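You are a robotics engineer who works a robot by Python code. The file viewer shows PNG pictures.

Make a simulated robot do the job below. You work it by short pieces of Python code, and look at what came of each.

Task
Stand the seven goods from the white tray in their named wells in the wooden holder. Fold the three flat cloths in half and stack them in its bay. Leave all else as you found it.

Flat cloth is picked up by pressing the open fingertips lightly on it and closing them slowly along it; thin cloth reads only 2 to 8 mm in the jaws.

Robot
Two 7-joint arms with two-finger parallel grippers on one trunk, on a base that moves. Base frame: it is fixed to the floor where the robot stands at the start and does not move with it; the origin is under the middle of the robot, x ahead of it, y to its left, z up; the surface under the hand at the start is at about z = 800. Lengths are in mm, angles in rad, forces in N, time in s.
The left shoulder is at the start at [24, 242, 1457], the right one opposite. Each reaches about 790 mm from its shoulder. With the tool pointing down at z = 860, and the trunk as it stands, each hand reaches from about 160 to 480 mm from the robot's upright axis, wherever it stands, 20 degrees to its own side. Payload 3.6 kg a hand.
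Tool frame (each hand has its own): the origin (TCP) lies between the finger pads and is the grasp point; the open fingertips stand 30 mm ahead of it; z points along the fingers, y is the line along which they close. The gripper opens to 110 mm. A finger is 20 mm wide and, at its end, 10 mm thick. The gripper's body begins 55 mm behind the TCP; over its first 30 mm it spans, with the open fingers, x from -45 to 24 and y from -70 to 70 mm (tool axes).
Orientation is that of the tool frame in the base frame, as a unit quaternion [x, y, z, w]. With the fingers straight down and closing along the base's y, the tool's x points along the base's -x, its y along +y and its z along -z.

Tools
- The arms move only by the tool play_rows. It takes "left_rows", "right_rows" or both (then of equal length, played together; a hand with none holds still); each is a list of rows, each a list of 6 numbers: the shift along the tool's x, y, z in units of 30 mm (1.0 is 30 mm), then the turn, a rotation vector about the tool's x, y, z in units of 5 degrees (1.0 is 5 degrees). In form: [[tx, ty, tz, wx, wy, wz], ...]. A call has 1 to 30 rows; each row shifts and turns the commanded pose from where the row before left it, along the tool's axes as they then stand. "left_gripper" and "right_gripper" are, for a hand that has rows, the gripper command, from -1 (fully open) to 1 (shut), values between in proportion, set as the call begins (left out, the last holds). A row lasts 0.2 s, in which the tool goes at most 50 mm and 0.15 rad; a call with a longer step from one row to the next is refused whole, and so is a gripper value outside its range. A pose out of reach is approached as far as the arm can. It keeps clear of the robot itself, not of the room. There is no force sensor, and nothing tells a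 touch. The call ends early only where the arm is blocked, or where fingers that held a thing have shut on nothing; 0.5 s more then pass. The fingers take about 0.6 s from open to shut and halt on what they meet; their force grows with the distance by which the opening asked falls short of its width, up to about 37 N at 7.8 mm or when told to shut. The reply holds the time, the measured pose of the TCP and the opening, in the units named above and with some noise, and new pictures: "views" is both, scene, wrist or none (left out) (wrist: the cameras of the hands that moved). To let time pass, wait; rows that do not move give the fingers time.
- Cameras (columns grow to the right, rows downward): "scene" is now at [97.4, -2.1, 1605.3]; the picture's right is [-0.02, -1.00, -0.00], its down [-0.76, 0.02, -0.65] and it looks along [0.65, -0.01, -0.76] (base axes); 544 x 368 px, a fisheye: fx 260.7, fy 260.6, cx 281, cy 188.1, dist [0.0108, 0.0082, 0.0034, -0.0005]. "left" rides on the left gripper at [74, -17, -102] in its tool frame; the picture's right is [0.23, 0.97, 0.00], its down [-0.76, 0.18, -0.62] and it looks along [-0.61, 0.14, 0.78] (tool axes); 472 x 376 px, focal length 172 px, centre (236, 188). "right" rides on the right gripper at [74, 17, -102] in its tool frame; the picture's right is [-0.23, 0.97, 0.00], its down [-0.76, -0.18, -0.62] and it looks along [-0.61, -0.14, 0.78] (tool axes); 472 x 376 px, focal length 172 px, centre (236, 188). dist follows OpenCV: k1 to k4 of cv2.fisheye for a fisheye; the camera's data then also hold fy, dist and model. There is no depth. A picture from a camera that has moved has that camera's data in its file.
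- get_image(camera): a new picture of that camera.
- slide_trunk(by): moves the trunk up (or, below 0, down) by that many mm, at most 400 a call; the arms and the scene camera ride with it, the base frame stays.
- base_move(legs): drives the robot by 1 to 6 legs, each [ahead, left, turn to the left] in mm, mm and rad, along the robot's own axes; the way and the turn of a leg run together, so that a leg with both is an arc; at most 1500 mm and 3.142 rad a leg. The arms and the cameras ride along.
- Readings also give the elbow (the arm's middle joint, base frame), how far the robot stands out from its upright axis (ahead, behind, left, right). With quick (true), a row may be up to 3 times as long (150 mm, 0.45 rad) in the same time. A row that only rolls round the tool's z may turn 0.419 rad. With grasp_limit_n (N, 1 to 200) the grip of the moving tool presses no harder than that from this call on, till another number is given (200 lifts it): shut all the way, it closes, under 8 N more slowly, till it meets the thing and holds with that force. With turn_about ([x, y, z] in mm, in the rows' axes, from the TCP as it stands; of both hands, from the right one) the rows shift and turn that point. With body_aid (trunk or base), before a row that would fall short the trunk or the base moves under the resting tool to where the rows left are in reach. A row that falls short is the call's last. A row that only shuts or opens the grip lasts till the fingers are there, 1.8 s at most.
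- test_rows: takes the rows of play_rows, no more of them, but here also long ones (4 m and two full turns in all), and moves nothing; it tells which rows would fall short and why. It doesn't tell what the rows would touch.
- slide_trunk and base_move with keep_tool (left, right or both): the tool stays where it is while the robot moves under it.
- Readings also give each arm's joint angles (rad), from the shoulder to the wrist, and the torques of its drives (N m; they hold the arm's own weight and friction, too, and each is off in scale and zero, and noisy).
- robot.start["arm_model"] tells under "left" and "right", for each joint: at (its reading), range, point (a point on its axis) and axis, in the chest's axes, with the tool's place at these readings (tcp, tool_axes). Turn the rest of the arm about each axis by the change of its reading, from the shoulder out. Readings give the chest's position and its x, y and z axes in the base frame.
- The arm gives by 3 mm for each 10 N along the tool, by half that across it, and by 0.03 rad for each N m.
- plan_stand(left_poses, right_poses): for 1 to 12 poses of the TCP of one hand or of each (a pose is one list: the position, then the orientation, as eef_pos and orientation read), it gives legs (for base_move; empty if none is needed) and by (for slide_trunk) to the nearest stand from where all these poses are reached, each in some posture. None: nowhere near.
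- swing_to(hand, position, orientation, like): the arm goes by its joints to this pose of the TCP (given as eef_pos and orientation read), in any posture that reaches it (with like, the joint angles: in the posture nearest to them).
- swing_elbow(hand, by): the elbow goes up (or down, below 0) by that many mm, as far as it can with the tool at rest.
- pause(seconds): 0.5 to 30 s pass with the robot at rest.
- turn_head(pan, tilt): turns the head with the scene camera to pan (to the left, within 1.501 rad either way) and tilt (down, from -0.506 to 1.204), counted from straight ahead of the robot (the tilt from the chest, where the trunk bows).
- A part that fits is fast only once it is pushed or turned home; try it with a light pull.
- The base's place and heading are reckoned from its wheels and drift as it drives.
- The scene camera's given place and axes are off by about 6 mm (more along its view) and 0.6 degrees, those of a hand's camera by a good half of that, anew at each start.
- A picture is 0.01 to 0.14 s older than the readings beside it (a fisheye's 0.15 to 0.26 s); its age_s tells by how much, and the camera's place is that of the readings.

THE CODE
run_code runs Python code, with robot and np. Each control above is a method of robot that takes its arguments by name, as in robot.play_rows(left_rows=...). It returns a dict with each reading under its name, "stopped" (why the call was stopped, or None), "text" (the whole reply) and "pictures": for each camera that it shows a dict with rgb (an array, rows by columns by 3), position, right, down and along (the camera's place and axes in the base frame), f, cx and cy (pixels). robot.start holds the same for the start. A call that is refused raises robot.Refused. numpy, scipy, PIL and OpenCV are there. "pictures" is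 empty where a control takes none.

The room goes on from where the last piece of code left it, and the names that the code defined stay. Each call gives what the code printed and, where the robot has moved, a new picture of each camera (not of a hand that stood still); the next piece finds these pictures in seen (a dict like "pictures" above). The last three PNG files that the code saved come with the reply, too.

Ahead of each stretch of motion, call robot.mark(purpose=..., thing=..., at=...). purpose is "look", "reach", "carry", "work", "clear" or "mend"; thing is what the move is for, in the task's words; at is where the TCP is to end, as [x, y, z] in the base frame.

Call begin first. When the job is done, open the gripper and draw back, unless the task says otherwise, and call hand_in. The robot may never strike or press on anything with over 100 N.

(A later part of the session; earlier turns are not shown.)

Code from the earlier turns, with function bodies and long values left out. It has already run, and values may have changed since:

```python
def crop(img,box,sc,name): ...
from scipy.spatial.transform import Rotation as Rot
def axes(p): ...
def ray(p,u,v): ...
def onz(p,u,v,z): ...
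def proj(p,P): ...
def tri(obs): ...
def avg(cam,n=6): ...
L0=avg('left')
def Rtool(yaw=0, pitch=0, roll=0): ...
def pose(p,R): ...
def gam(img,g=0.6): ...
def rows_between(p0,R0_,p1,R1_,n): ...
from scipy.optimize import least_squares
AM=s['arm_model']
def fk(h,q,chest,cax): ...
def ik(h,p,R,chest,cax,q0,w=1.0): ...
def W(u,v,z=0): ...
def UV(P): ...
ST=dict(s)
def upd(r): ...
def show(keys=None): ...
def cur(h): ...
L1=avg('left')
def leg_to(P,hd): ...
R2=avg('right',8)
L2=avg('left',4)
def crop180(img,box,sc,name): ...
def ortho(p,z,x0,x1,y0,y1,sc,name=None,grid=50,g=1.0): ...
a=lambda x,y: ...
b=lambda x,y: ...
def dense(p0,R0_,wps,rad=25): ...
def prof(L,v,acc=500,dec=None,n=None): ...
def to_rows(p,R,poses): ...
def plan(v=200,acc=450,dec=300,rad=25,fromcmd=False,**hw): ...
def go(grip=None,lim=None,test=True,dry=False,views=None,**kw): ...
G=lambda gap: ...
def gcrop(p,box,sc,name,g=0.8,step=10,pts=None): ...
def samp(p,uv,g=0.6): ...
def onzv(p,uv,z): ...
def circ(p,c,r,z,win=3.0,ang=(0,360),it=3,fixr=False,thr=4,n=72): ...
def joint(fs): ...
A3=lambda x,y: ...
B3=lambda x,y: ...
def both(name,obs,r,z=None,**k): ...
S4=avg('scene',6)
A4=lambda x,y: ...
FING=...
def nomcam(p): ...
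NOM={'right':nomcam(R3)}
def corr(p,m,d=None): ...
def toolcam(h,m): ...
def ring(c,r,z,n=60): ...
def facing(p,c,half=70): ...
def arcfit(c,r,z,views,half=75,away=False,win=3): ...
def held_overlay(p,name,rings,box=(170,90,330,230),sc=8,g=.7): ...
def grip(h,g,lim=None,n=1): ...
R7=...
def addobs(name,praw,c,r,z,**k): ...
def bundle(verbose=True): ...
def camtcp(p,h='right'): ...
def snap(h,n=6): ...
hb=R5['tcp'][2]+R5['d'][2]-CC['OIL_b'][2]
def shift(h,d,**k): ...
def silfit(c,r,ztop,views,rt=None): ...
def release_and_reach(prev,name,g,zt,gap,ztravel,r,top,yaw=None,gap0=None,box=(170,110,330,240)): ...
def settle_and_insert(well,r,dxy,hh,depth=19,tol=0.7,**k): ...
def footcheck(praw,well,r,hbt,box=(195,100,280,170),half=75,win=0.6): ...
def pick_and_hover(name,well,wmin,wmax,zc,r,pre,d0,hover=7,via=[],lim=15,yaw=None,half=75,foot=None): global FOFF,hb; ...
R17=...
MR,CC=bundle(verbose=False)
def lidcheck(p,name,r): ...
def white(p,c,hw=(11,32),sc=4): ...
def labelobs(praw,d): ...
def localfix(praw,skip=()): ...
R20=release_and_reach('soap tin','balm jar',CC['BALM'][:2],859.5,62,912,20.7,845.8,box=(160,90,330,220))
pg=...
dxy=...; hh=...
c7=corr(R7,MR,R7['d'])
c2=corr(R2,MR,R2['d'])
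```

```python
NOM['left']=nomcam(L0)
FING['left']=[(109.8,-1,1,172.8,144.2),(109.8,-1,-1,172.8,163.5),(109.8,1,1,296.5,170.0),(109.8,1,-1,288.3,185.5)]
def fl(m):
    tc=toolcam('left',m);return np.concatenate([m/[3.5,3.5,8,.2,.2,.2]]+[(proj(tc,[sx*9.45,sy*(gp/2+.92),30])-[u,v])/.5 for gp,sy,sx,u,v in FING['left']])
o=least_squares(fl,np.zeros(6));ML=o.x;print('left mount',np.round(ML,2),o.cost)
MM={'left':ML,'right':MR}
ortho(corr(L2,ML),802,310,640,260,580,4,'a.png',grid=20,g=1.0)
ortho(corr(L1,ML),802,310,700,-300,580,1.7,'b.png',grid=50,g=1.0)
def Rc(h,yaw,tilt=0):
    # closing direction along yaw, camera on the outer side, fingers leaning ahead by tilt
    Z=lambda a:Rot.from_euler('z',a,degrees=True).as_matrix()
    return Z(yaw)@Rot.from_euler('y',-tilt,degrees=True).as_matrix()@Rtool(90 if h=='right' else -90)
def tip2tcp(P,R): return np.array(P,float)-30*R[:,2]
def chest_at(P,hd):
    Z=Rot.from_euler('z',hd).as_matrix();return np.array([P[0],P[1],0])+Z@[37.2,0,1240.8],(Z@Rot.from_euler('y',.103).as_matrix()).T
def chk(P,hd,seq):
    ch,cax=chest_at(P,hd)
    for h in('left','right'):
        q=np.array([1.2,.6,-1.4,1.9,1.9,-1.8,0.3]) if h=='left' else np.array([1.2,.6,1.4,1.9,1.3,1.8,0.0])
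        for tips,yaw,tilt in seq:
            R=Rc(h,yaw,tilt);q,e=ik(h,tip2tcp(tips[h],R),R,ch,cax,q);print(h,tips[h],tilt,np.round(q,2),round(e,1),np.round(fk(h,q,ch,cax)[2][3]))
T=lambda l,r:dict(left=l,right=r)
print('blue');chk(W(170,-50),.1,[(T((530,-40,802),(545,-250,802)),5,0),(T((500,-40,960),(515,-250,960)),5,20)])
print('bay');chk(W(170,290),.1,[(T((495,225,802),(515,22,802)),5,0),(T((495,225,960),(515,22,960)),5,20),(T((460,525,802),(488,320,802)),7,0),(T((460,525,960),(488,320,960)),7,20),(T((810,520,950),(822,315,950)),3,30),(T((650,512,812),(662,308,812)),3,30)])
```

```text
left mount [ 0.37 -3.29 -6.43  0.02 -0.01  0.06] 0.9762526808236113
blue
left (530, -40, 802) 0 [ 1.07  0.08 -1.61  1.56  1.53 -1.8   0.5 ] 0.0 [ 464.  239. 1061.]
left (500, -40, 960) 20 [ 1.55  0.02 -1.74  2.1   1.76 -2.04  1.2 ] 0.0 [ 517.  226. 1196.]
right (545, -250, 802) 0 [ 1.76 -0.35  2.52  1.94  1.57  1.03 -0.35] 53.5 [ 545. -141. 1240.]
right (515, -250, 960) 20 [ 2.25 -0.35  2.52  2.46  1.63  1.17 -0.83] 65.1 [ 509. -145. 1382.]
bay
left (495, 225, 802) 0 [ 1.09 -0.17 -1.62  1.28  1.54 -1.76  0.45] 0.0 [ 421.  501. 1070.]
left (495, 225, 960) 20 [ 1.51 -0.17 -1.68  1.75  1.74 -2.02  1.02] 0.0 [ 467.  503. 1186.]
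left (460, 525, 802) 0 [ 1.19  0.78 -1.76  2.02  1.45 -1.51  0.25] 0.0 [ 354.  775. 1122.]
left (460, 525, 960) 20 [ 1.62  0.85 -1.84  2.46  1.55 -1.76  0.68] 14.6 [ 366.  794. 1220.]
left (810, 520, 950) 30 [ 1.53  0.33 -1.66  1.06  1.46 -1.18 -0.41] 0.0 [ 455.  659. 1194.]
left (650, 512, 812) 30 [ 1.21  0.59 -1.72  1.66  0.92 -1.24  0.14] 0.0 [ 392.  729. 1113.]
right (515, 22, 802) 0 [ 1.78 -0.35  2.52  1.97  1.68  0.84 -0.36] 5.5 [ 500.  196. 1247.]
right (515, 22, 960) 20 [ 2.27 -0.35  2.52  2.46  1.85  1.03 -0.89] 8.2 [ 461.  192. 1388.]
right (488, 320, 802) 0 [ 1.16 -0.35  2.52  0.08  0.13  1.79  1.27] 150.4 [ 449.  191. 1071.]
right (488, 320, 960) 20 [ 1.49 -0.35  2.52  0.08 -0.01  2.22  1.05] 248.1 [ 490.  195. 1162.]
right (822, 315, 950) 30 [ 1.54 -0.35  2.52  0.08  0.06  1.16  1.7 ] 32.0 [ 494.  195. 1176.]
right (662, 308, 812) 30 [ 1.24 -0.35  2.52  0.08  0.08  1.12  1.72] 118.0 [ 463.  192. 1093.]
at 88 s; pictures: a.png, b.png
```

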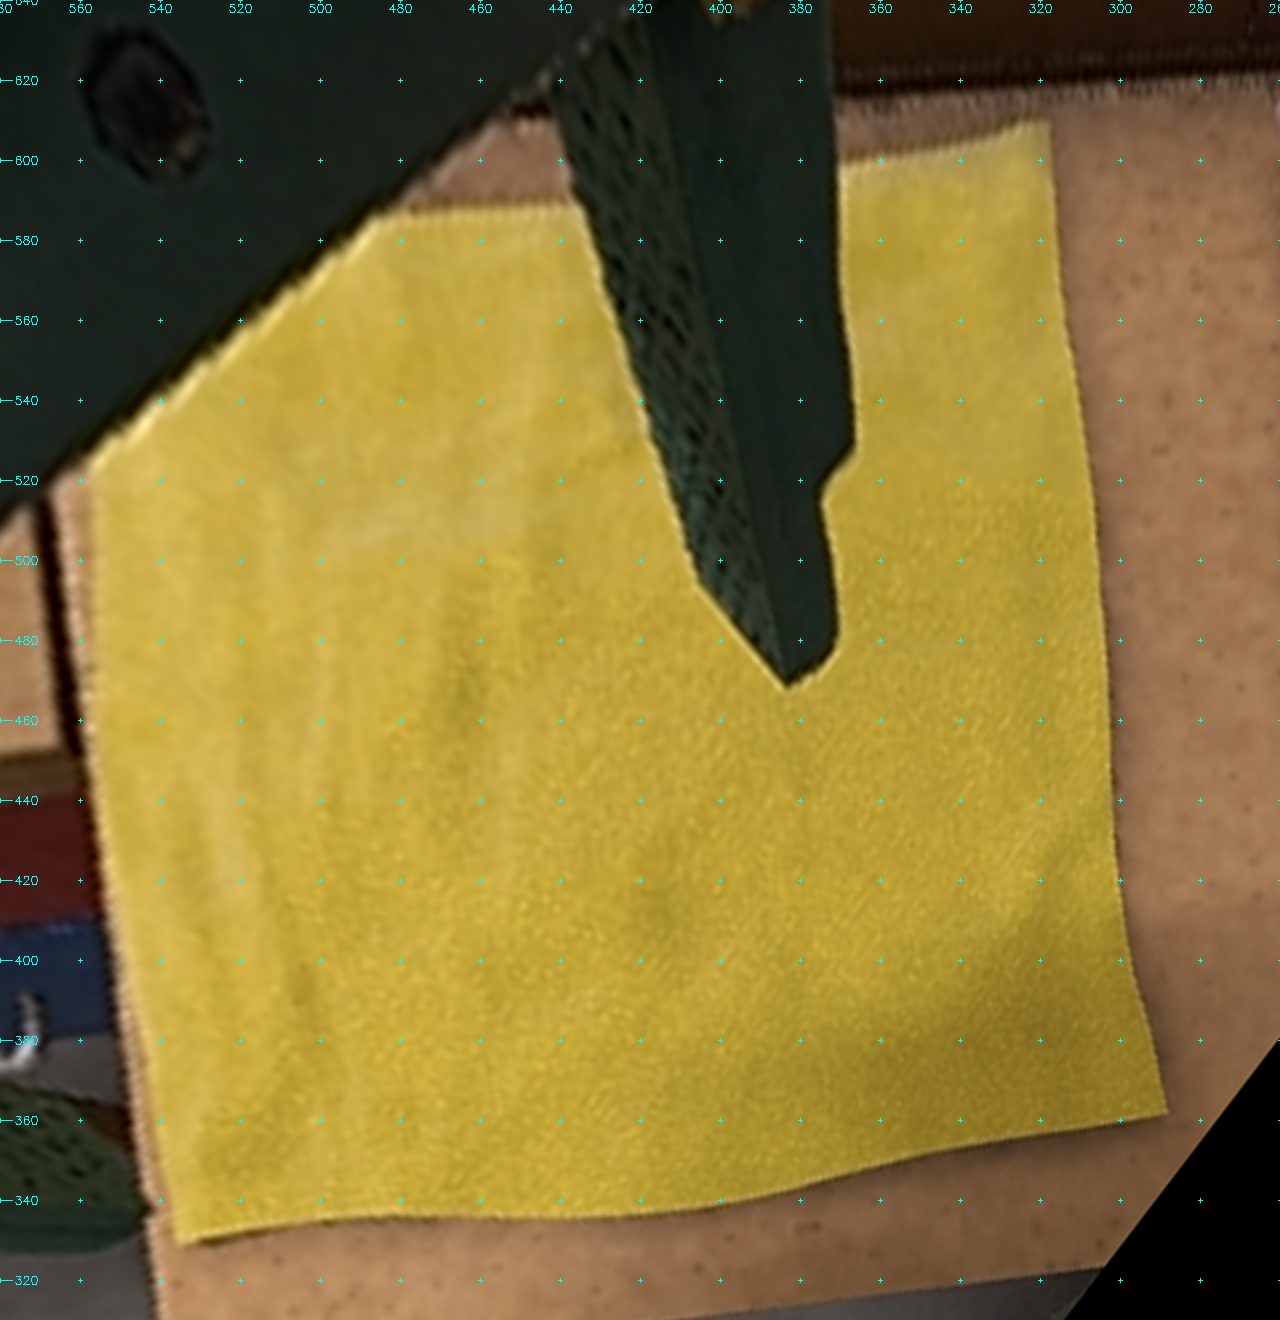

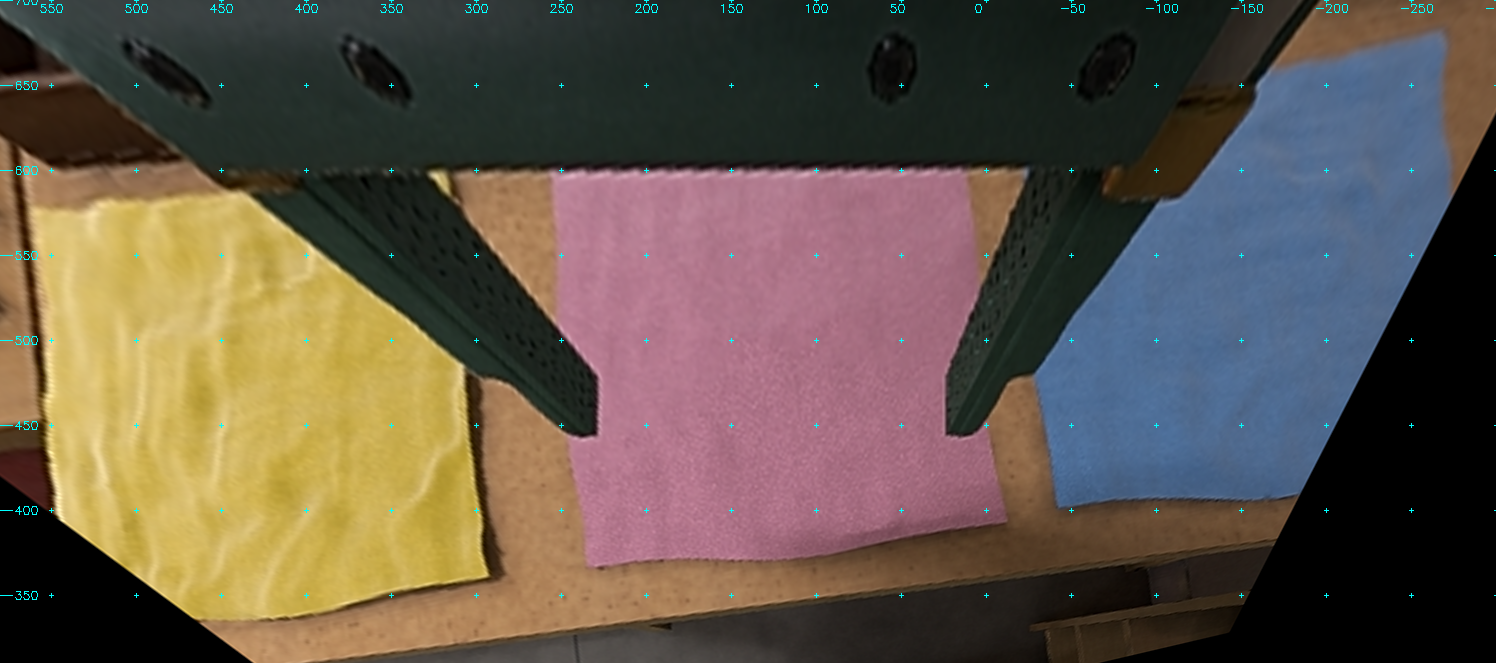

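```python
def chk1(h,P,hd,seq,q):
    ch,cax=chest_at(P,hd);out=[]
    for tips,yaw,tilt in seq:
        R=Rc(h,yaw,tilt);q,e=ik(h,tip2tcp(tips,R),R,ch,cax,q);print(h,tips,tilt,np.round(q,2),round(e,1),np.round(fk(h,q,ch,cax)[2][3]));out.append(q)
    return out
for q0 in ([1.2,.6,-1.4,1.9,1.9,-1.8,0.3],[1.0,.6,-1.0,1.9,-1.0,2.0,-2.0],[1.0,.6,-1.0,1.9,2.5,2.2,0.0]):
    print('start',q0)
    q=chk1('right',W(170,-50),.1,[((545,-260,940),5,0),((545,-250,802),5,0),((545,-250,960),5,20)],np.array(q0))[-1]
    chk1('right',W(170,290),.1,[((600,315,960),5,20),((822,315,950),3,30),((662,308,812),3,30),((515,22,802),5,0),((515,22,950),5,15),((488,320,802),7,0),((520,320,950),7,20)],q)
```

```text
start [1.2, 0.6, -1.4, 1.9, 1.9, -1.8, 0.3]
right (545, -260, 940) 0 [ 1.22  1.16 -1.35  2.3   1.89 -1.86  0.16] 0.0 [ 421. -521. 1178.]
right (545, -250, 802) 0 [ 0.93  1.01 -1.45  2.05  1.43 -1.56 -0.  ] 0.0 [ 422. -496. 1113.]
right (545, -250, 960) 20 [ 1.34  1.21 -1.53  2.46  1.54 -1.69  0.24] 23.1 [ 412. -530. 1196.]
right (600, 315, 960) 20 [ 1.48  0.37 -1.59  1.9   1.61 -1.86  0.58] 0.0 [ 514.   20. 1180.]
right (822, 315, 950) 30 [ 1.48  0.12 -1.56  0.94  1.36 -1.34 -0.19] 0.0 [ 518.   98. 1180.]
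right (662, 308, 812) 30 [ 1.19  0.31 -1.7   1.53  0.98 -1.46  0.39] 0.0 [ 486.   35. 1093.]
right (515, 22, 802) 0 [ 1.17  1.16 -1.73  1.99  1.46 -1.31 -0.23] 0.0 [ 369. -185. 1162.]
right (515, 22, 950) 15 [ 1.37  1.44 -1.57  2.43  1.52 -1.51 -0.06] 0.0 [ 307. -223. 1219.]
right (488, 320, 802) 0 [ 1.18  0.3  -1.72  1.76  1.54 -1.66  0.45] 0.0 [ 484.   39. 1089.]
right (520, 320, 950) 20 [ 1.52  0.33 -1.72  2.13  1.62 -1.91  0.86] 0.0 [ 518.   32. 1188.]
start [1.0, 0.6, -1.0, 1.9, -1.0, 2.0, -2.0]
right (545, -260, 940) 0 [ 2.12  0.66 -2.52  2.46 -2.42  1.22 -2.95] 84.0 [ 514. -415. 1329.]
right (545, -250, 802) 0 [ 1.68  0.72 -2.52  2.15 -2.72  1.   -2.95] 57.2 [ 519. -430. 1216.]
right (545, -250, 960) 20 [ 2.14  0.65 -2.52  2.46 -2.57  1.28 -2.95] 60.6 [ 513. -412. 1335.]
right (600, 315, 960) 20 [ 2.29 -0.08 -2.52  1.92 -1.83  0.68 -2.95] 5.1 [ 473.  142. 1398.]
right (822, 315, 950) 30 [ 1.93  0.02 -2.52  1.3  -2.22  0.64 -2.95] 53.6 [ 517.  116. 1295.]
right (662, 308, 812) 30 [ 1.73 -0.02 -2.52  1.53 -2.46  0.89 -2.82] 0.0 [ 520.  129. 1233.]
right (515, 22, 802) 0 [ 1.63  0.91 -2.52  2.08 -2.81  0.9  -2.95] 85.3 [ 438. -139. 1206.]
right (515, 22, 950) 15 [ 2.05  0.83 -2.52  2.46 -2.74  1.4  -2.95] 102.7 [ 449. -120. 1300.]
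right (488, 320, 802) 0 [ 1.82 -0.1  -2.52  1.8  -1.92  0.7  -2.95] 10.8 [ 514.  155. 1260.]
right (520, 320, 950) 20 [ 2.24 -0.06 -2.37  2.13 -2.09  0.89 -2.75] 0.0 [ 479.  140. 1388.]
start [1.0, 0.6, -1.0, 1.9, 2.5, 2.2, 0.0]
right (545, -260, 940) 0 [ 0.39  0.76 -0.38  2.32  2.81  2.81  1.18] 14.9 [ 368. -460. 1024.]
right (545, -250, 802) 0 [ 0.13  0.51 -0.32  2.05  2.76  2.38  1.2 ] 0.0 [ 305. -401.  963.]
right (545, -250, 960) 20 [ 0.34  0.75 -0.32  2.46  2.81  2.64  1.32] 23.1 [ 357. -459. 1017.]
right (600, 315, 960) 20 [ 0.85  0.15 -0.89  1.9   2.45  2.69  1.47] 0.0 [ 439.   72. 1023.]
right (822, 315, 950) 30 [ 1.08 -0.12 -0.52  0.94  2.74  1.68  1.61] 0.0 [ 474.  154. 1087.]
right (662, 308, 812) 30 [ 0.5   0.04 -0.71  1.53  2.54  1.72  1.8 ] 0.0 [353.  97. 960.]
right (515, 22, 802) 0 [ 0.08  0.53 -0.11  1.99  2.81  2.35  1.02] 0.0 [248. -76. 967.]
right (515, 22, 950) 15 [0.11 0.71 0.05 2.43 2.81 2.65 1.02] 0.0 [ 263. -126. 1004.]
right (488, 320, 802) 0 [ 0.35 -0.01 -0.73  1.76  2.29  2.54  1.31] 0.0 [307. 109. 943.]
right (520, 320, 950) 20 [ 0.88  0.23 -1.12  2.13  2.44  2.81  1.65] 0.0 [ 440.   53. 1026.]
at 88 s; pictures: none, as the robot has not moved
```

```python
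p0,R_=cur('right')
robot.mark(purpose='clear',thing='balm jar',at=[680,25,1010])
grip('right',G(58))
r=go(right=[((p0[0],p0[1],920),None),((680,25,1010),None)],v=220)
R22=snap('right',6)
if r:
    robot.mark(purpose='reach',thing='blue cloth',at=[545,-250,1000])
    lg=leg_to(W(130,-50),0.1);print(lg)
    r=upd(robot.base_move(legs=[lg]))
    r=upd(robot.turn_head(pan=0.0,tilt=0.85));show()
gcrop(R22,(100,20,400,200),5,'a.png',g=.7)
```

```text
gap 109.8 57.8 t 88.7
right n 7 pos [ 680.4   25.9 1010.1] err [0.4 0.9 0.1] rot [ 0.  -0.1 -0. ] gap 57.8 q [2.157, -0.361, 2.244, 2.072, 1.049, 1.117, 1.78] elb [493.0, 175.1, 1362.9]
tcp by cam [ 680.33   26.08 1010.31] reading [680.4, 25.9, 1010.1]
[-48.35017088807531, -108.703907962475, -0.589]
t 94.3
left_eef_pos [534.9, 139.0, 949.7]
left_orientation [-0.052, 0.999, 0.001, -0.004]
left_finger_gap 109.8
left_joint angles [1.443, 0.637, -1.618, 1.944, 1.887, -1.773, 1.871]
left_elbow [410.9, 397.0, 1176.9]
right_eef_pos [557.0, -382.5, 1010.1]
right_orientation [0.16, 0.987, 0.002, -0.001]
right_finger_gap 57.8
right_joint angles [2.157, -0.36, 2.244, 2.072, 1.049, 1.119, 1.78]
right_elbow [483.0, -155.2, 1362.9]
robot x, y, heading [136.0, -39.6, 0.105]
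stands out [470.0, 300.0, 460.0, 450.0]
chest position [175.0, -34.0, 1241.1]
chest axes [[0.9891, 0.1051, -0.1034], [-0.1057, 0.9944, 0.0], [0.1029, 0.011, 0.9946]]
head pan, tilt [0.0, 0.848]
at 94 s; pictures: scene, right, left, a.png
```

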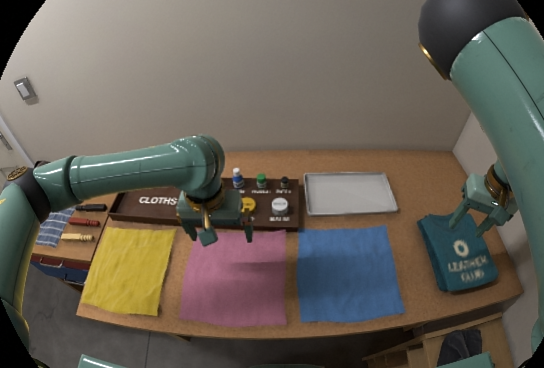

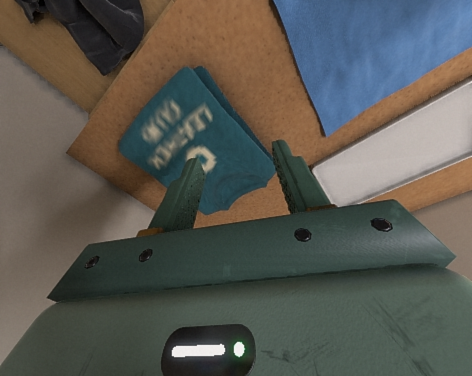

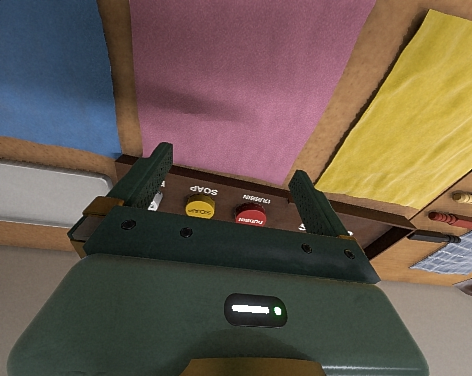

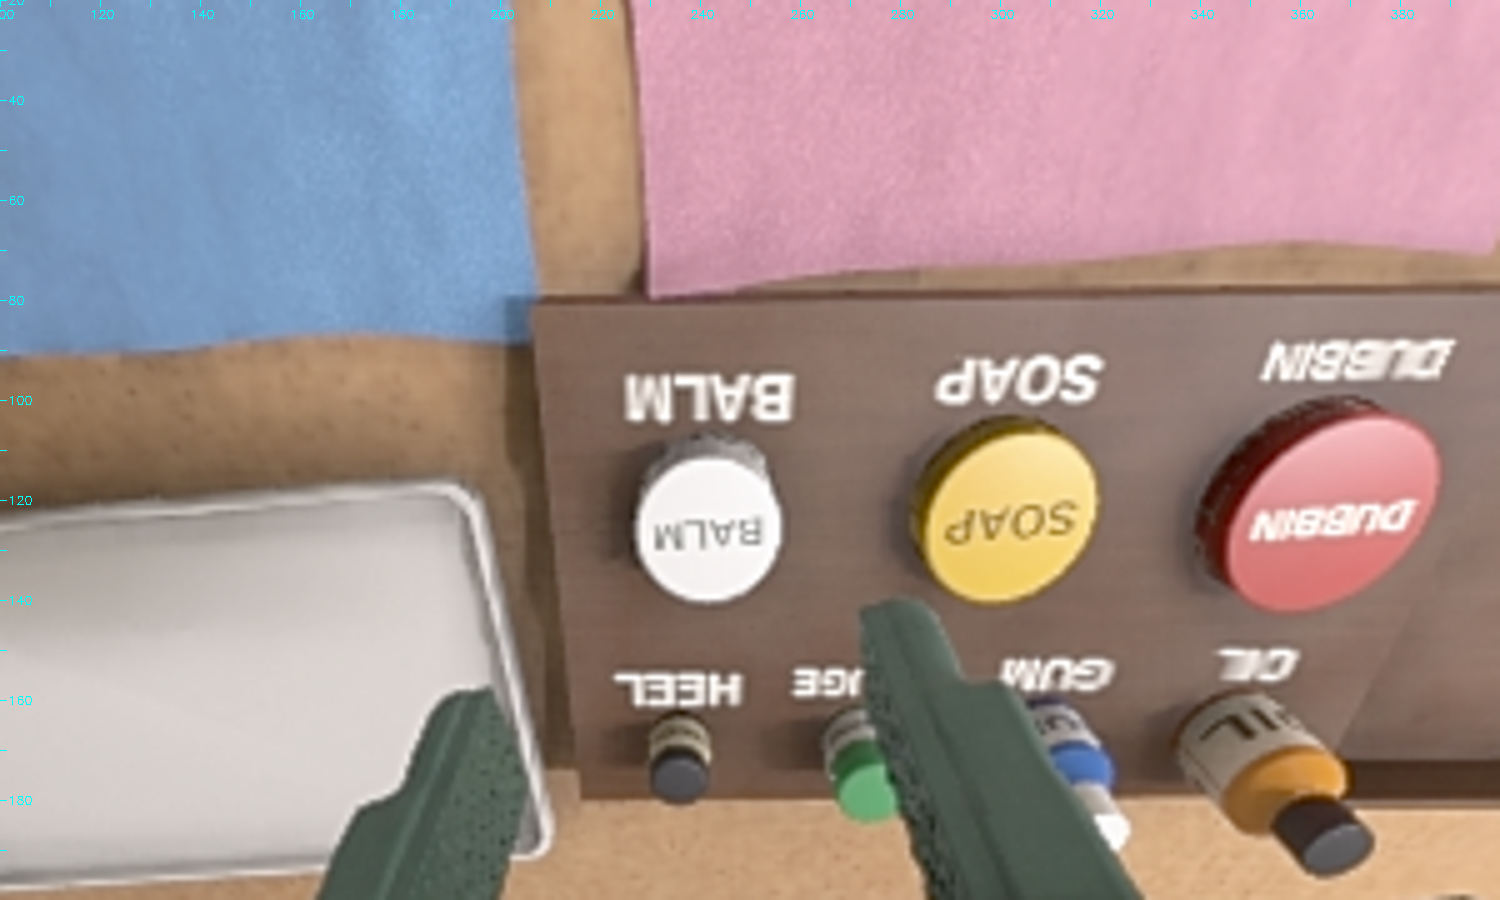

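```python
S5=avg('scene',8);L5=snap('left',6);R23=snap('right',6)
ortho(S5,802,330,850,-330,600,1.6,'a.png',grid=50,g=.8)
ortho(corr(R23,MR),802,380,720,-320,20,3,'b.png',grid=20)
ortho(corr(L5,ML),802,380,720,-320,120,3,'c.png',grid=20)
ch=np.array(ST['chest position']);cax=ST['chest axes']
tg=np.array([550,-262,1000.]);Rt=Rc('right',5,0)
q1,e=ik('right',tg,Rt,ch,cax,np.array([1.3,1.1,-1.4,2.3,1.9,-1.86,0.16]));print(q1,e)
q0=np.array(ST['right_joint angles'])
for a_ in np.linspace(0,1,9):
    P,Q,pt=fk('right',q0+(q1-q0)*a_,ch,cax);print(np.round(P),np.round(Q[:,2],2),np.round(pt[3]))
```

```text
tcp by cam [534.88 138.96 949.69] reading [534.9, 139.0, 949.7]
tcp by cam [ 556.27 -382.64 1010.06] reading [557.0, -382.5, 1010.1]
[ 1.36799414  1.08571274 -1.38619853  2.16380487  2.02484677 -1.91950501
  0.13227362] 0.0019110826910169387
[ 556. -383. 1011.] [ 0.  0. -1.] [ 483. -155. 1363.]
[ 486. -604. 1118.] [-0.05 -0.59 -0.81] [ 507. -214. 1350.]
[ 342. -707. 1311.] [-0.38 -0.89 -0.25] [ 519. -269. 1334.]
[ 232. -634. 1532.] [-0.65 -0.62  0.44] [ 521. -319. 1314.]
[ 247. -426. 1676.] [-0.52  0.07  0.85] [ 515. -364. 1291.]
[ 384. -205. 1657.] [-0.05  0.73  0.69] [ 503. -404. 1266.]
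[ 544.  -91. 1472.] [0.39 0.92 0.02] [ 483. -442. 1239.]
[ 614. -126. 1212.] [ 0.4   0.58 -0.7 ] [ 453. -479. 1213.]
[ 550. -262. 1000.] [-0. -0. -1.] [ 411. -516. 1193.]
at 94 s; pictures: a.png, b.png, c.png
```

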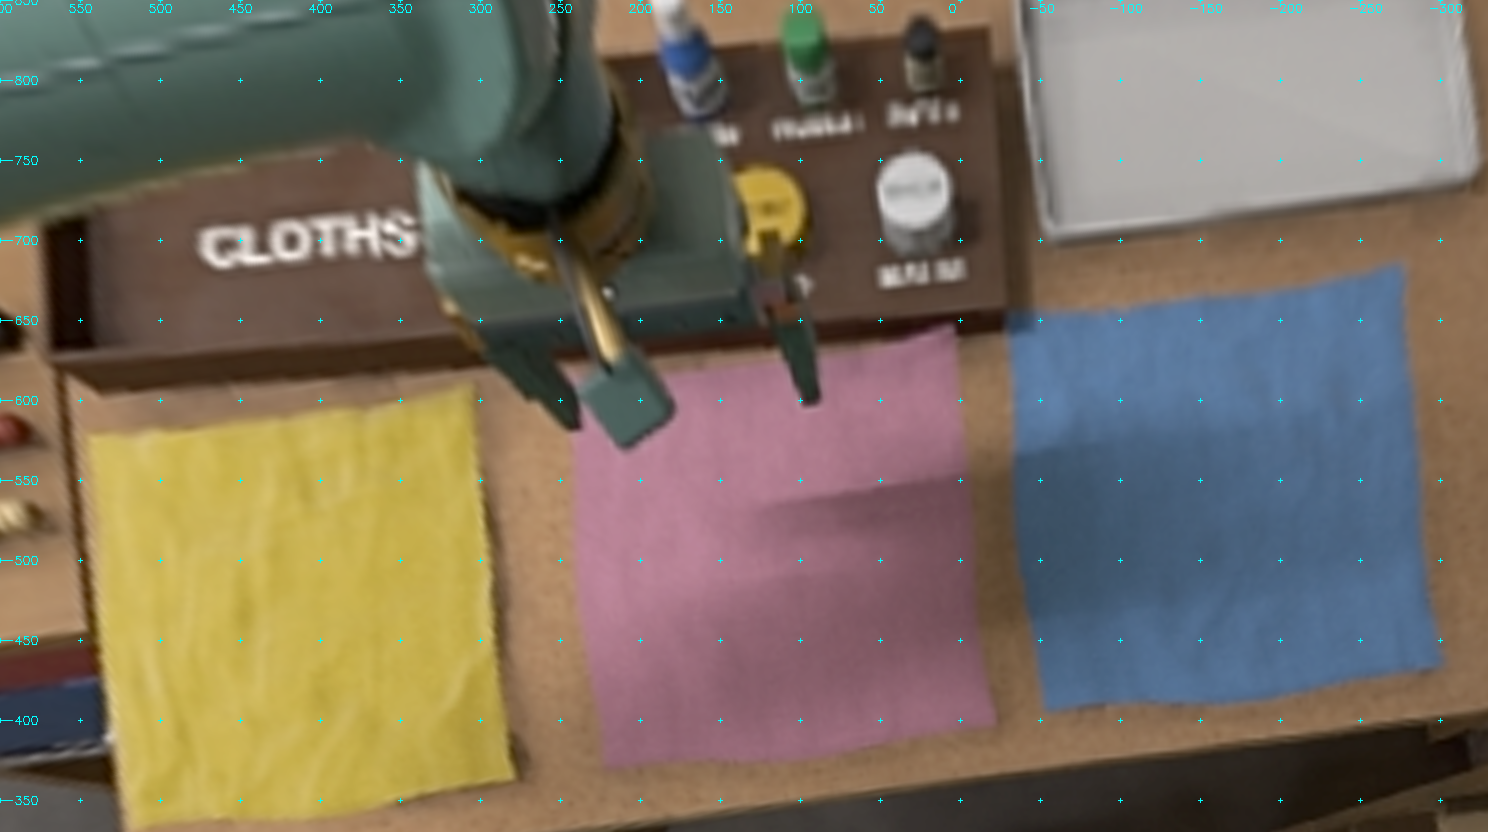

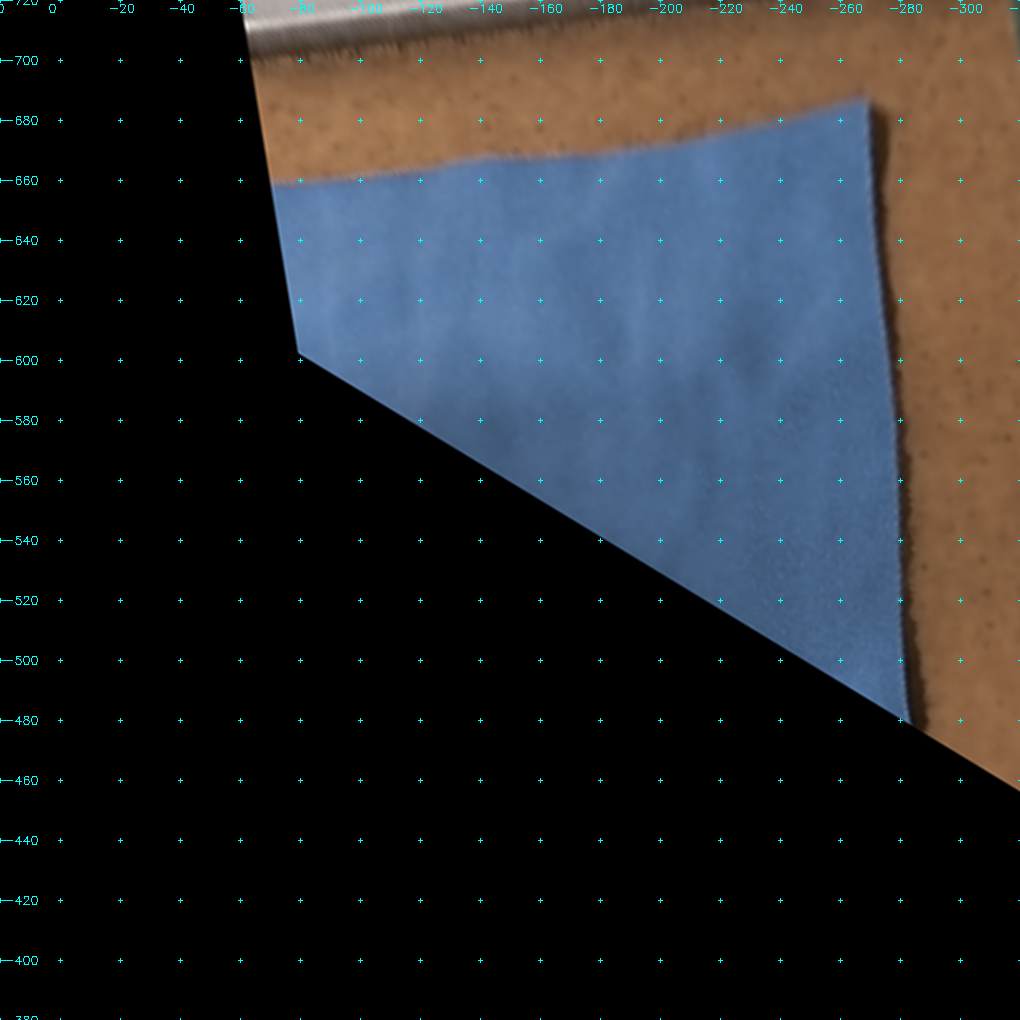

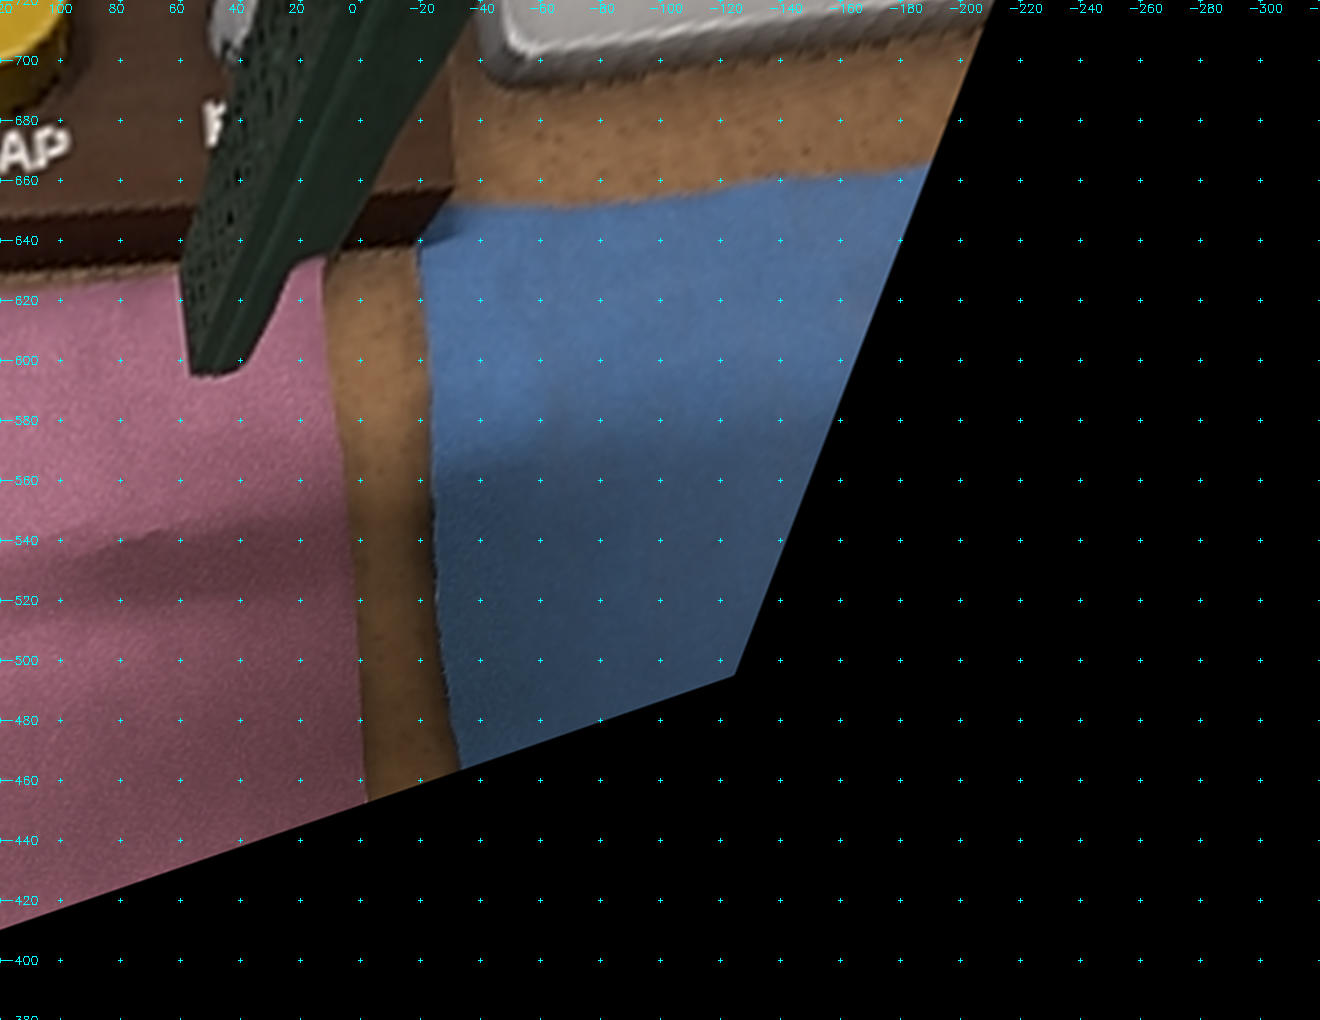

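```python
robot.mark(purpose='reach',thing='blue cloth',at=[550,-262,1000])
try:
    r=upd(robot.swing_to(hand='right',position=[550,-262,1000],orientation=[float(x) for x in Rot.from_matrix(Rt).as_quat()],like=[float(x) for x in q1]));print(r['text'])
except robot.Refused as e: print('refused',e)
```

```text
refused it found no way there; nothing moved
at 94 s; pictures: scene
```

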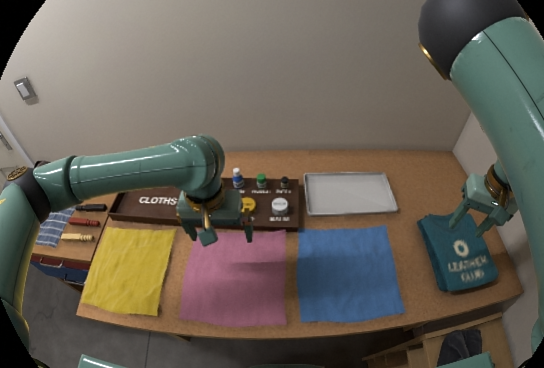

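```python
from scipy.optimize import minimize
def fkfast(h,Q):
    m=AM[h];n=len(Q);R=np.tile(np.eye(3),(n,1,1));t=np.zeros((n,3));pts=[]
    for i in range(7):
        pt=np.array(m['point'][i]);ax=np.array(m['axis'][i]);ax=ax/np.linalg.norm(ax)
        pts.append(R@pt+t);Ri=Rot.from_rotvec(np.outer(Q[:,i]-m['at'][i],ax)).as_matrix()
        t=t+np.einsum('nij,nj->ni',R,pt-Ri@pt);R=R@Ri
    C=np.array(cax).T
    return (R@np.array(m['tcp'])+t)@C.T+ch, C@R@np.array(m['tool_axes']).T,[p@C.T+ch for p in pts]
def seg(qa,qb):
    a_=np.linspace(0,1,15)[:,None];P,Q,pts=fkfast('right',qa+(qb-qa)*a_)
    d=P[-1]-P[0];tt=np.clip((P-P[0])@d/(d@d+1e-9),0,1);dev=np.linalg.norm(P-P[0]-tt[:,None]*d,axis=1).max()
    return P,Q,pts,dev,min(P[0,2],P[-1,2])-P[:,2].min(),np.linalg.norm(np.diff(P,axis=0),axis=1).sum()
rg=np.array(AM['right']['range'])
def cost(x):
    qs=[q0]+list(x.reshape(-1,7))+[q1];c=0
    for qa,qb in zip(qs[:-1],qs[1:]):
        P,Q,pts,dev,sink,L=seg(qa,qb)
        c+=L+20*max(0,dev-150)+20*max(0,sink-25)+60*np.linalg.norm(qb-qa)+5*np.maximum(0,985-P[:,2]).sum()+5*np.maximum(0,P[:,0]-800).sum()+5*np.maximum(0,-560-P[:,1]).sum()+5*np.maximum(0,P[:,1]+120).sum()+5*np.maximum(0,430-P[:,0]).sum()+5*np.maximum(0,930-pts[3][:,2]).sum()
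    return c
best={}
rs=np.random.RandomState(0)
for k in (1,2):
    res=[]
    for tr in range(4):
        x0=np.concatenate([q0+(q1-q0)*(i+1)/(k+1)+np.array([-1.2,0,0,-.2,0,0,0])+rs.randn(7)*.25 for i in range(k)])
        o=minimize(cost,np.clip(x0,np.tile(rg[:,0]+.1,k),np.tile(rg[:,1]-.1,k)),method='L-BFGS-B',bounds=[(l+.1,u-.1) for l,u in rg]*k,options=dict(maxiter=60));res.append((o.fun,o.x))
    f_,x=min(res,key=lambda z:z[0]);best[k]=x.reshape(-1,7);print(k,round(f_),np.round(best[k],2))
    qs=[q0]+list(best[k])+[q1]
    for qa,qb in zip(qs[:-1],qs[1:]):
        P,Q,pts,dev,sink,L=seg(qa,qb);print(' dev',round(dev),'sink',round(sink),'len',round(L))
        for i in (4,7,10,14): print('   ',np.round(P[i]),np.round(Q[i][:,2],2),'elbow',np.round(pts[3][i]))
```

```text
1 3087 [[ 1.65  0.13  2.19  0.31  2.76 -2.76  1.09]]
 dev 200 sink 0 len 624
    [ 751. -533. 1086.] [ 0.45 -0.72 -0.52] elbow [ 511. -195. 1325.]
    [ 807. -566. 1206.] [ 0.4  -0.91  0.14] elbow [ 525. -226. 1293.]
    [ 781. -533. 1291.] [ 0.01 -0.79  0.61] elbow [ 532. -258. 1260.]
    [ 734. -430. 1331.] [-0.41 -0.39  0.83] elbow [ 531. -302. 1215.]
 dev 150 sink 0 len 810
    [ 679. -493. 1425.] [0.04 0.67 0.74] elbow [ 510. -388. 1222.]
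    [ 671. -406. 1463.] [0.45 0.89 0.04] elbow [ 489. -432. 1225.]
    [ 693. -279. 1339.] [ 0.5   0.58 -0.64] elbow [ 465. -466. 1216.]
    [ 550. -262. 1000.] [-0. -0. -1.] elbow [ 411. -516. 1193.]
2 1483 [[ 0.66 -0.3   0.59  1.42  0.86  1.45  1.12]
 [-0.04  0.99  0.21  1.56  2.38 -1.23  0.59]]
 dev 141 sink 0 len 355
    [ 550. -510. 1022.] [-0.16 -0.37 -0.91] elbow [ 513. -162. 1250.]
    [ 568. -556. 1049.] [-0.25 -0.64 -0.72] elbow [ 505. -167. 1163.]
    [ 609. -549. 1056.] [-0.23 -0.85 -0.47] elbow [ 471. -172. 1082.]
    [ 658. -464.  989.] [-0.01 -0.99 -0.16] elbow [ 390. -177.  994.]
 dev 142 sink 0 len 368
    [ 722. -556. 1032.] [ 0.53 -0.82  0.19] elbow [ 355. -292.  957.]
    [ 756. -545. 1052.] [ 0.89 -0.38  0.26] elbow [ 317. -378.  961.]
    [ 747. -488. 1037.] [0.98 0.19 0.06] elbow [ 282. -455.  993.]
    [ 641. -423.  985.] [ 0.53  0.74 -0.42] elbow [ 253. -534. 1070.]
 dev 54 sink 0 len 261
    [ 625. -291.  996.] [ 0.16  0.8  -0.58] elbow [ 319. -524. 1082.]
    [ 596. -241.  998.] [-0.03  0.65 -0.76] elbow [ 360. -519. 1106.]
    [ 570. -231.  996.] [-0.09  0.4  -0.91] elbow [ 390. -516. 1140.]
    [ 550. -262. 1000.] [-0. -0. -1.] elbow [ 411. -516. 1193.]
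at 94 s; pictures: none, as the robot has not moved
```

```python
res=[]
for tr in range(14):
    x0=np.array([0.2,0.4,0.3,1.6,1.7,0,0.8])+rs.randn(7)*[.4,.4,.6,.3,.8,1.0,.3]
    o=minimize(cost,np.clip(x0,rg[:,0]+.1,rg[:,1]-.1),method='L-BFGS-B',bounds=[(l+.1,u-.1) for l,u in rg],options=dict(maxiter=80));res.append((o.fun,o.x))
res.sort(key=lambda z:z[0])
for f_,x in res[:3]:
    print(round(f_),np.round(x,2));qs=[q0,x,q1]
    for qa,qb in zip(qs[:-1],qs[1:]):
        P,Q,pts,dev,sink,L=seg(qa,qb);print(' dev',round(dev),'sink',round(sink),'len',round(L))
        for i in (4,7,10,14): print('   ',np.round(P[i]),np.round(Q[i][:,2],2),'elbow',np.round(pts[3][i]))
```

```text
3029 [2.21 0.01 0.94 0.13 0.18 1.16 1.34]
 dev 150 sink 0 len 772
    [ 700. -505. 1190.] [ 0.25 -0.39 -0.88] elbow [ 489. -192. 1379.]
    [ 750. -546. 1365.] [ 0.35 -0.7  -0.62] elbow [ 489. -218. 1391.]
    [ 770. -524. 1522.] [ 0.37 -0.9  -0.22] elbow [ 486. -243. 1402.]
    [ 800. -420. 1633.] [ 0.39 -0.85  0.35] elbow [ 481. -273. 1413.]
 dev 178 sink 0 len 1230
    [ 728. -546. 1718.] [ 0.31 -0.51  0.8 ] elbow [ 502. -348. 1352.]
    [ 739. -386. 1708.] [0.6  0.16 0.79] elbow [ 499. -401. 1298.]
    [ 782. -204. 1439.] [ 0.8   0.59 -0.06] elbow [ 477. -452. 1246.]
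    [ 550. -262. 1000.] [-0. -0. -1.] elbow [ 411. -516. 1193.]
3088 [ 1.67  0.12  2.2   0.32  2.76 -2.76  1.1 ]
 dev 201 sink 0 len 626
    [ 752. -532. 1087.] [ 0.45 -0.72 -0.53] elbow [ 511. -195. 1326.]
    [ 807. -564. 1208.] [ 0.4  -0.91  0.14] elbow [ 525. -226. 1296.]
    [ 780. -533. 1294.] [ 0.  -0.8  0.6] elbow [ 532. -257. 1263.]
    [ 733. -430. 1336.] [-0.42 -0.4   0.82] elbow [ 531. -300. 1220.]
 dev 150 sink 0 len 816
    [ 676. -494. 1430.] [0.03 0.67 0.75] elbow [ 511. -387. 1225.]
    [ 668. -406. 1468.] [0.45 0.89 0.05] elbow [ 490. -431. 1227.]
    [ 692. -278. 1342.] [ 0.51  0.58 -0.64] elbow [ 465. -466. 1217.]
    [ 550. -262. 1000.] [-0. -0. -1.] elbow [ 411. -516. 1193.]
3093 [ 1.68  0.13  2.22  0.33  2.73 -2.76  0.9 ]
 dev 201 sink 0 len 625
    [ 751. -531. 1085.] [ 0.45 -0.72 -0.53] elbow [ 511. -195. 1327.]
    [ 807. -564. 1205.] [ 0.4  -0.91  0.13] elbow [ 524. -226. 1297.]
    [ 781. -534. 1293.] [ 0.01 -0.8   0.6 ] elbow [ 532. -258. 1265.]
    [ 733. -433. 1339.] [-0.42 -0.39  0.82] elbow [ 531. -302. 1222.]
 dev 150 sink 0 len 823
    [ 674. -500. 1431.] [0.05 0.66 0.75] elbow [ 510. -389. 1226.]
    [ 667. -412. 1470.] [0.46 0.88 0.05] elbow [ 489. -432. 1228.]
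    [ 692. -281. 1346.] [ 0.52  0.58 -0.63] elbow [ 464. -467. 1218.]
    [ 550. -262. 1000.] [-0. -0. -1.] elbow [ 411. -516. 1193.]
at 94 s; pictures: none, as the robot has not moved
```

```python
robot.mark(purpose='reach',thing='blue cloth',at=[550,-262,1000])
for q in list(best[2])+[q1]:
    P,Q,_=fk('right',q,ch,cax)
    try:
        r=upd(robot.swing_to(hand='right',position=[float(x) for x in P],orientation=[float(x) for x in Rot.from_matrix(Q).as_quat()],like=[float(x) for x in q]))
        print(ST['t'],ST['right_eef_pos'],ST['right_joint angles'],ST['right_elbow'])
        if r['stopped'] or np.abs(np.array(ST['right_joint angles'])-q).max()>0.6: print('differs');break
    except robot.Refused as e: print('refused',e);break
```

```text
97.3 [657.8, -464.0, 988.9] [0.651, -0.295, 0.579, 1.419, 0.859, 1.461, 1.121] [389.2, -179.0, 993.7]
101.0 [640.6, -422.7, 985.3] [-0.047, 0.991, 0.216, 1.573, 2.375, -1.218, 0.592] [251.0, -535.1, 1071.2]
103.8 [549.8, -262.5, 1000.0] [1.363, 1.087, -1.381, 2.166, 2.025, -1.923, 0.134] [410.3, -516.1, 1193.0]
at 104 s; pictures: scene, right
```

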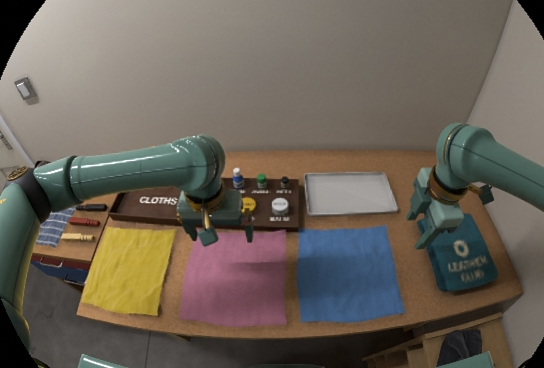

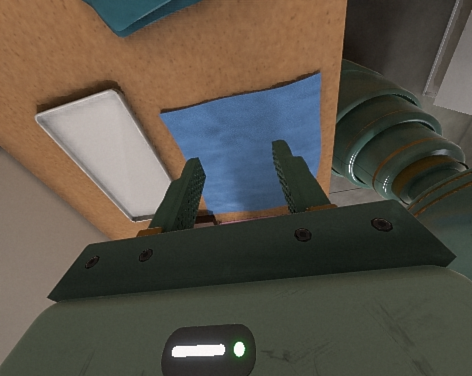

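```python
R24=snap('right',6);gcrop(R24,(300,20,472,240),5,'c.png',g=.55)
robot.mark(purpose='reach',thing='blue cloth',at=[558,-260,900])
CY=6.0
r=go(right=[((558,-260,900),Rc('right',CY))],left=[((532,-46,900),Rc('left',CY))],grip=G(44),v=220)
if r:
    R25=snap('right',6);L6=snap('left',6)
    ortho(corr(R25,MR),802,390,710,-320,20,3,'a.png',grid=20)
    ortho(corr(L6,ML),802,390,710,-320,20,3,'b.png',grid=20)
```

```text
tcp by cam [ 550.13 -261.51 1000.22] reading [549.8, -262.5, 1000.0]
right n 15 pos [ 558.2 -260.5  900. ] err [ 0.2 -0.5  0. ] rot [-0.1 -0.2  0. ] gap 45.6 q [1.122, 1.012, -1.407, 2.019, 1.691, -1.705, -0.035] elb [408.9, -503.1, 1144.1]
left n 15 pos [531.9 -46.1 900.4] err [-0.1 -0.1  0.4] rot [-0.2 -0.2  0.2] gap 44.5 q [1.253, 0.075, -1.569, 1.566, 1.74, -1.861, 0.518] elb [452.9, 232.9, 1112.0]
tcp by cam [ 558.48 -259.16  899.96] reading [558.2, -260.5, 900.0]
tcp by cam [531.56 -45.8  900.61] reading [531.9, -46.1, 900.4]
at 107 s; pictures: scene, right, left, c.png, a.png, b.png
```

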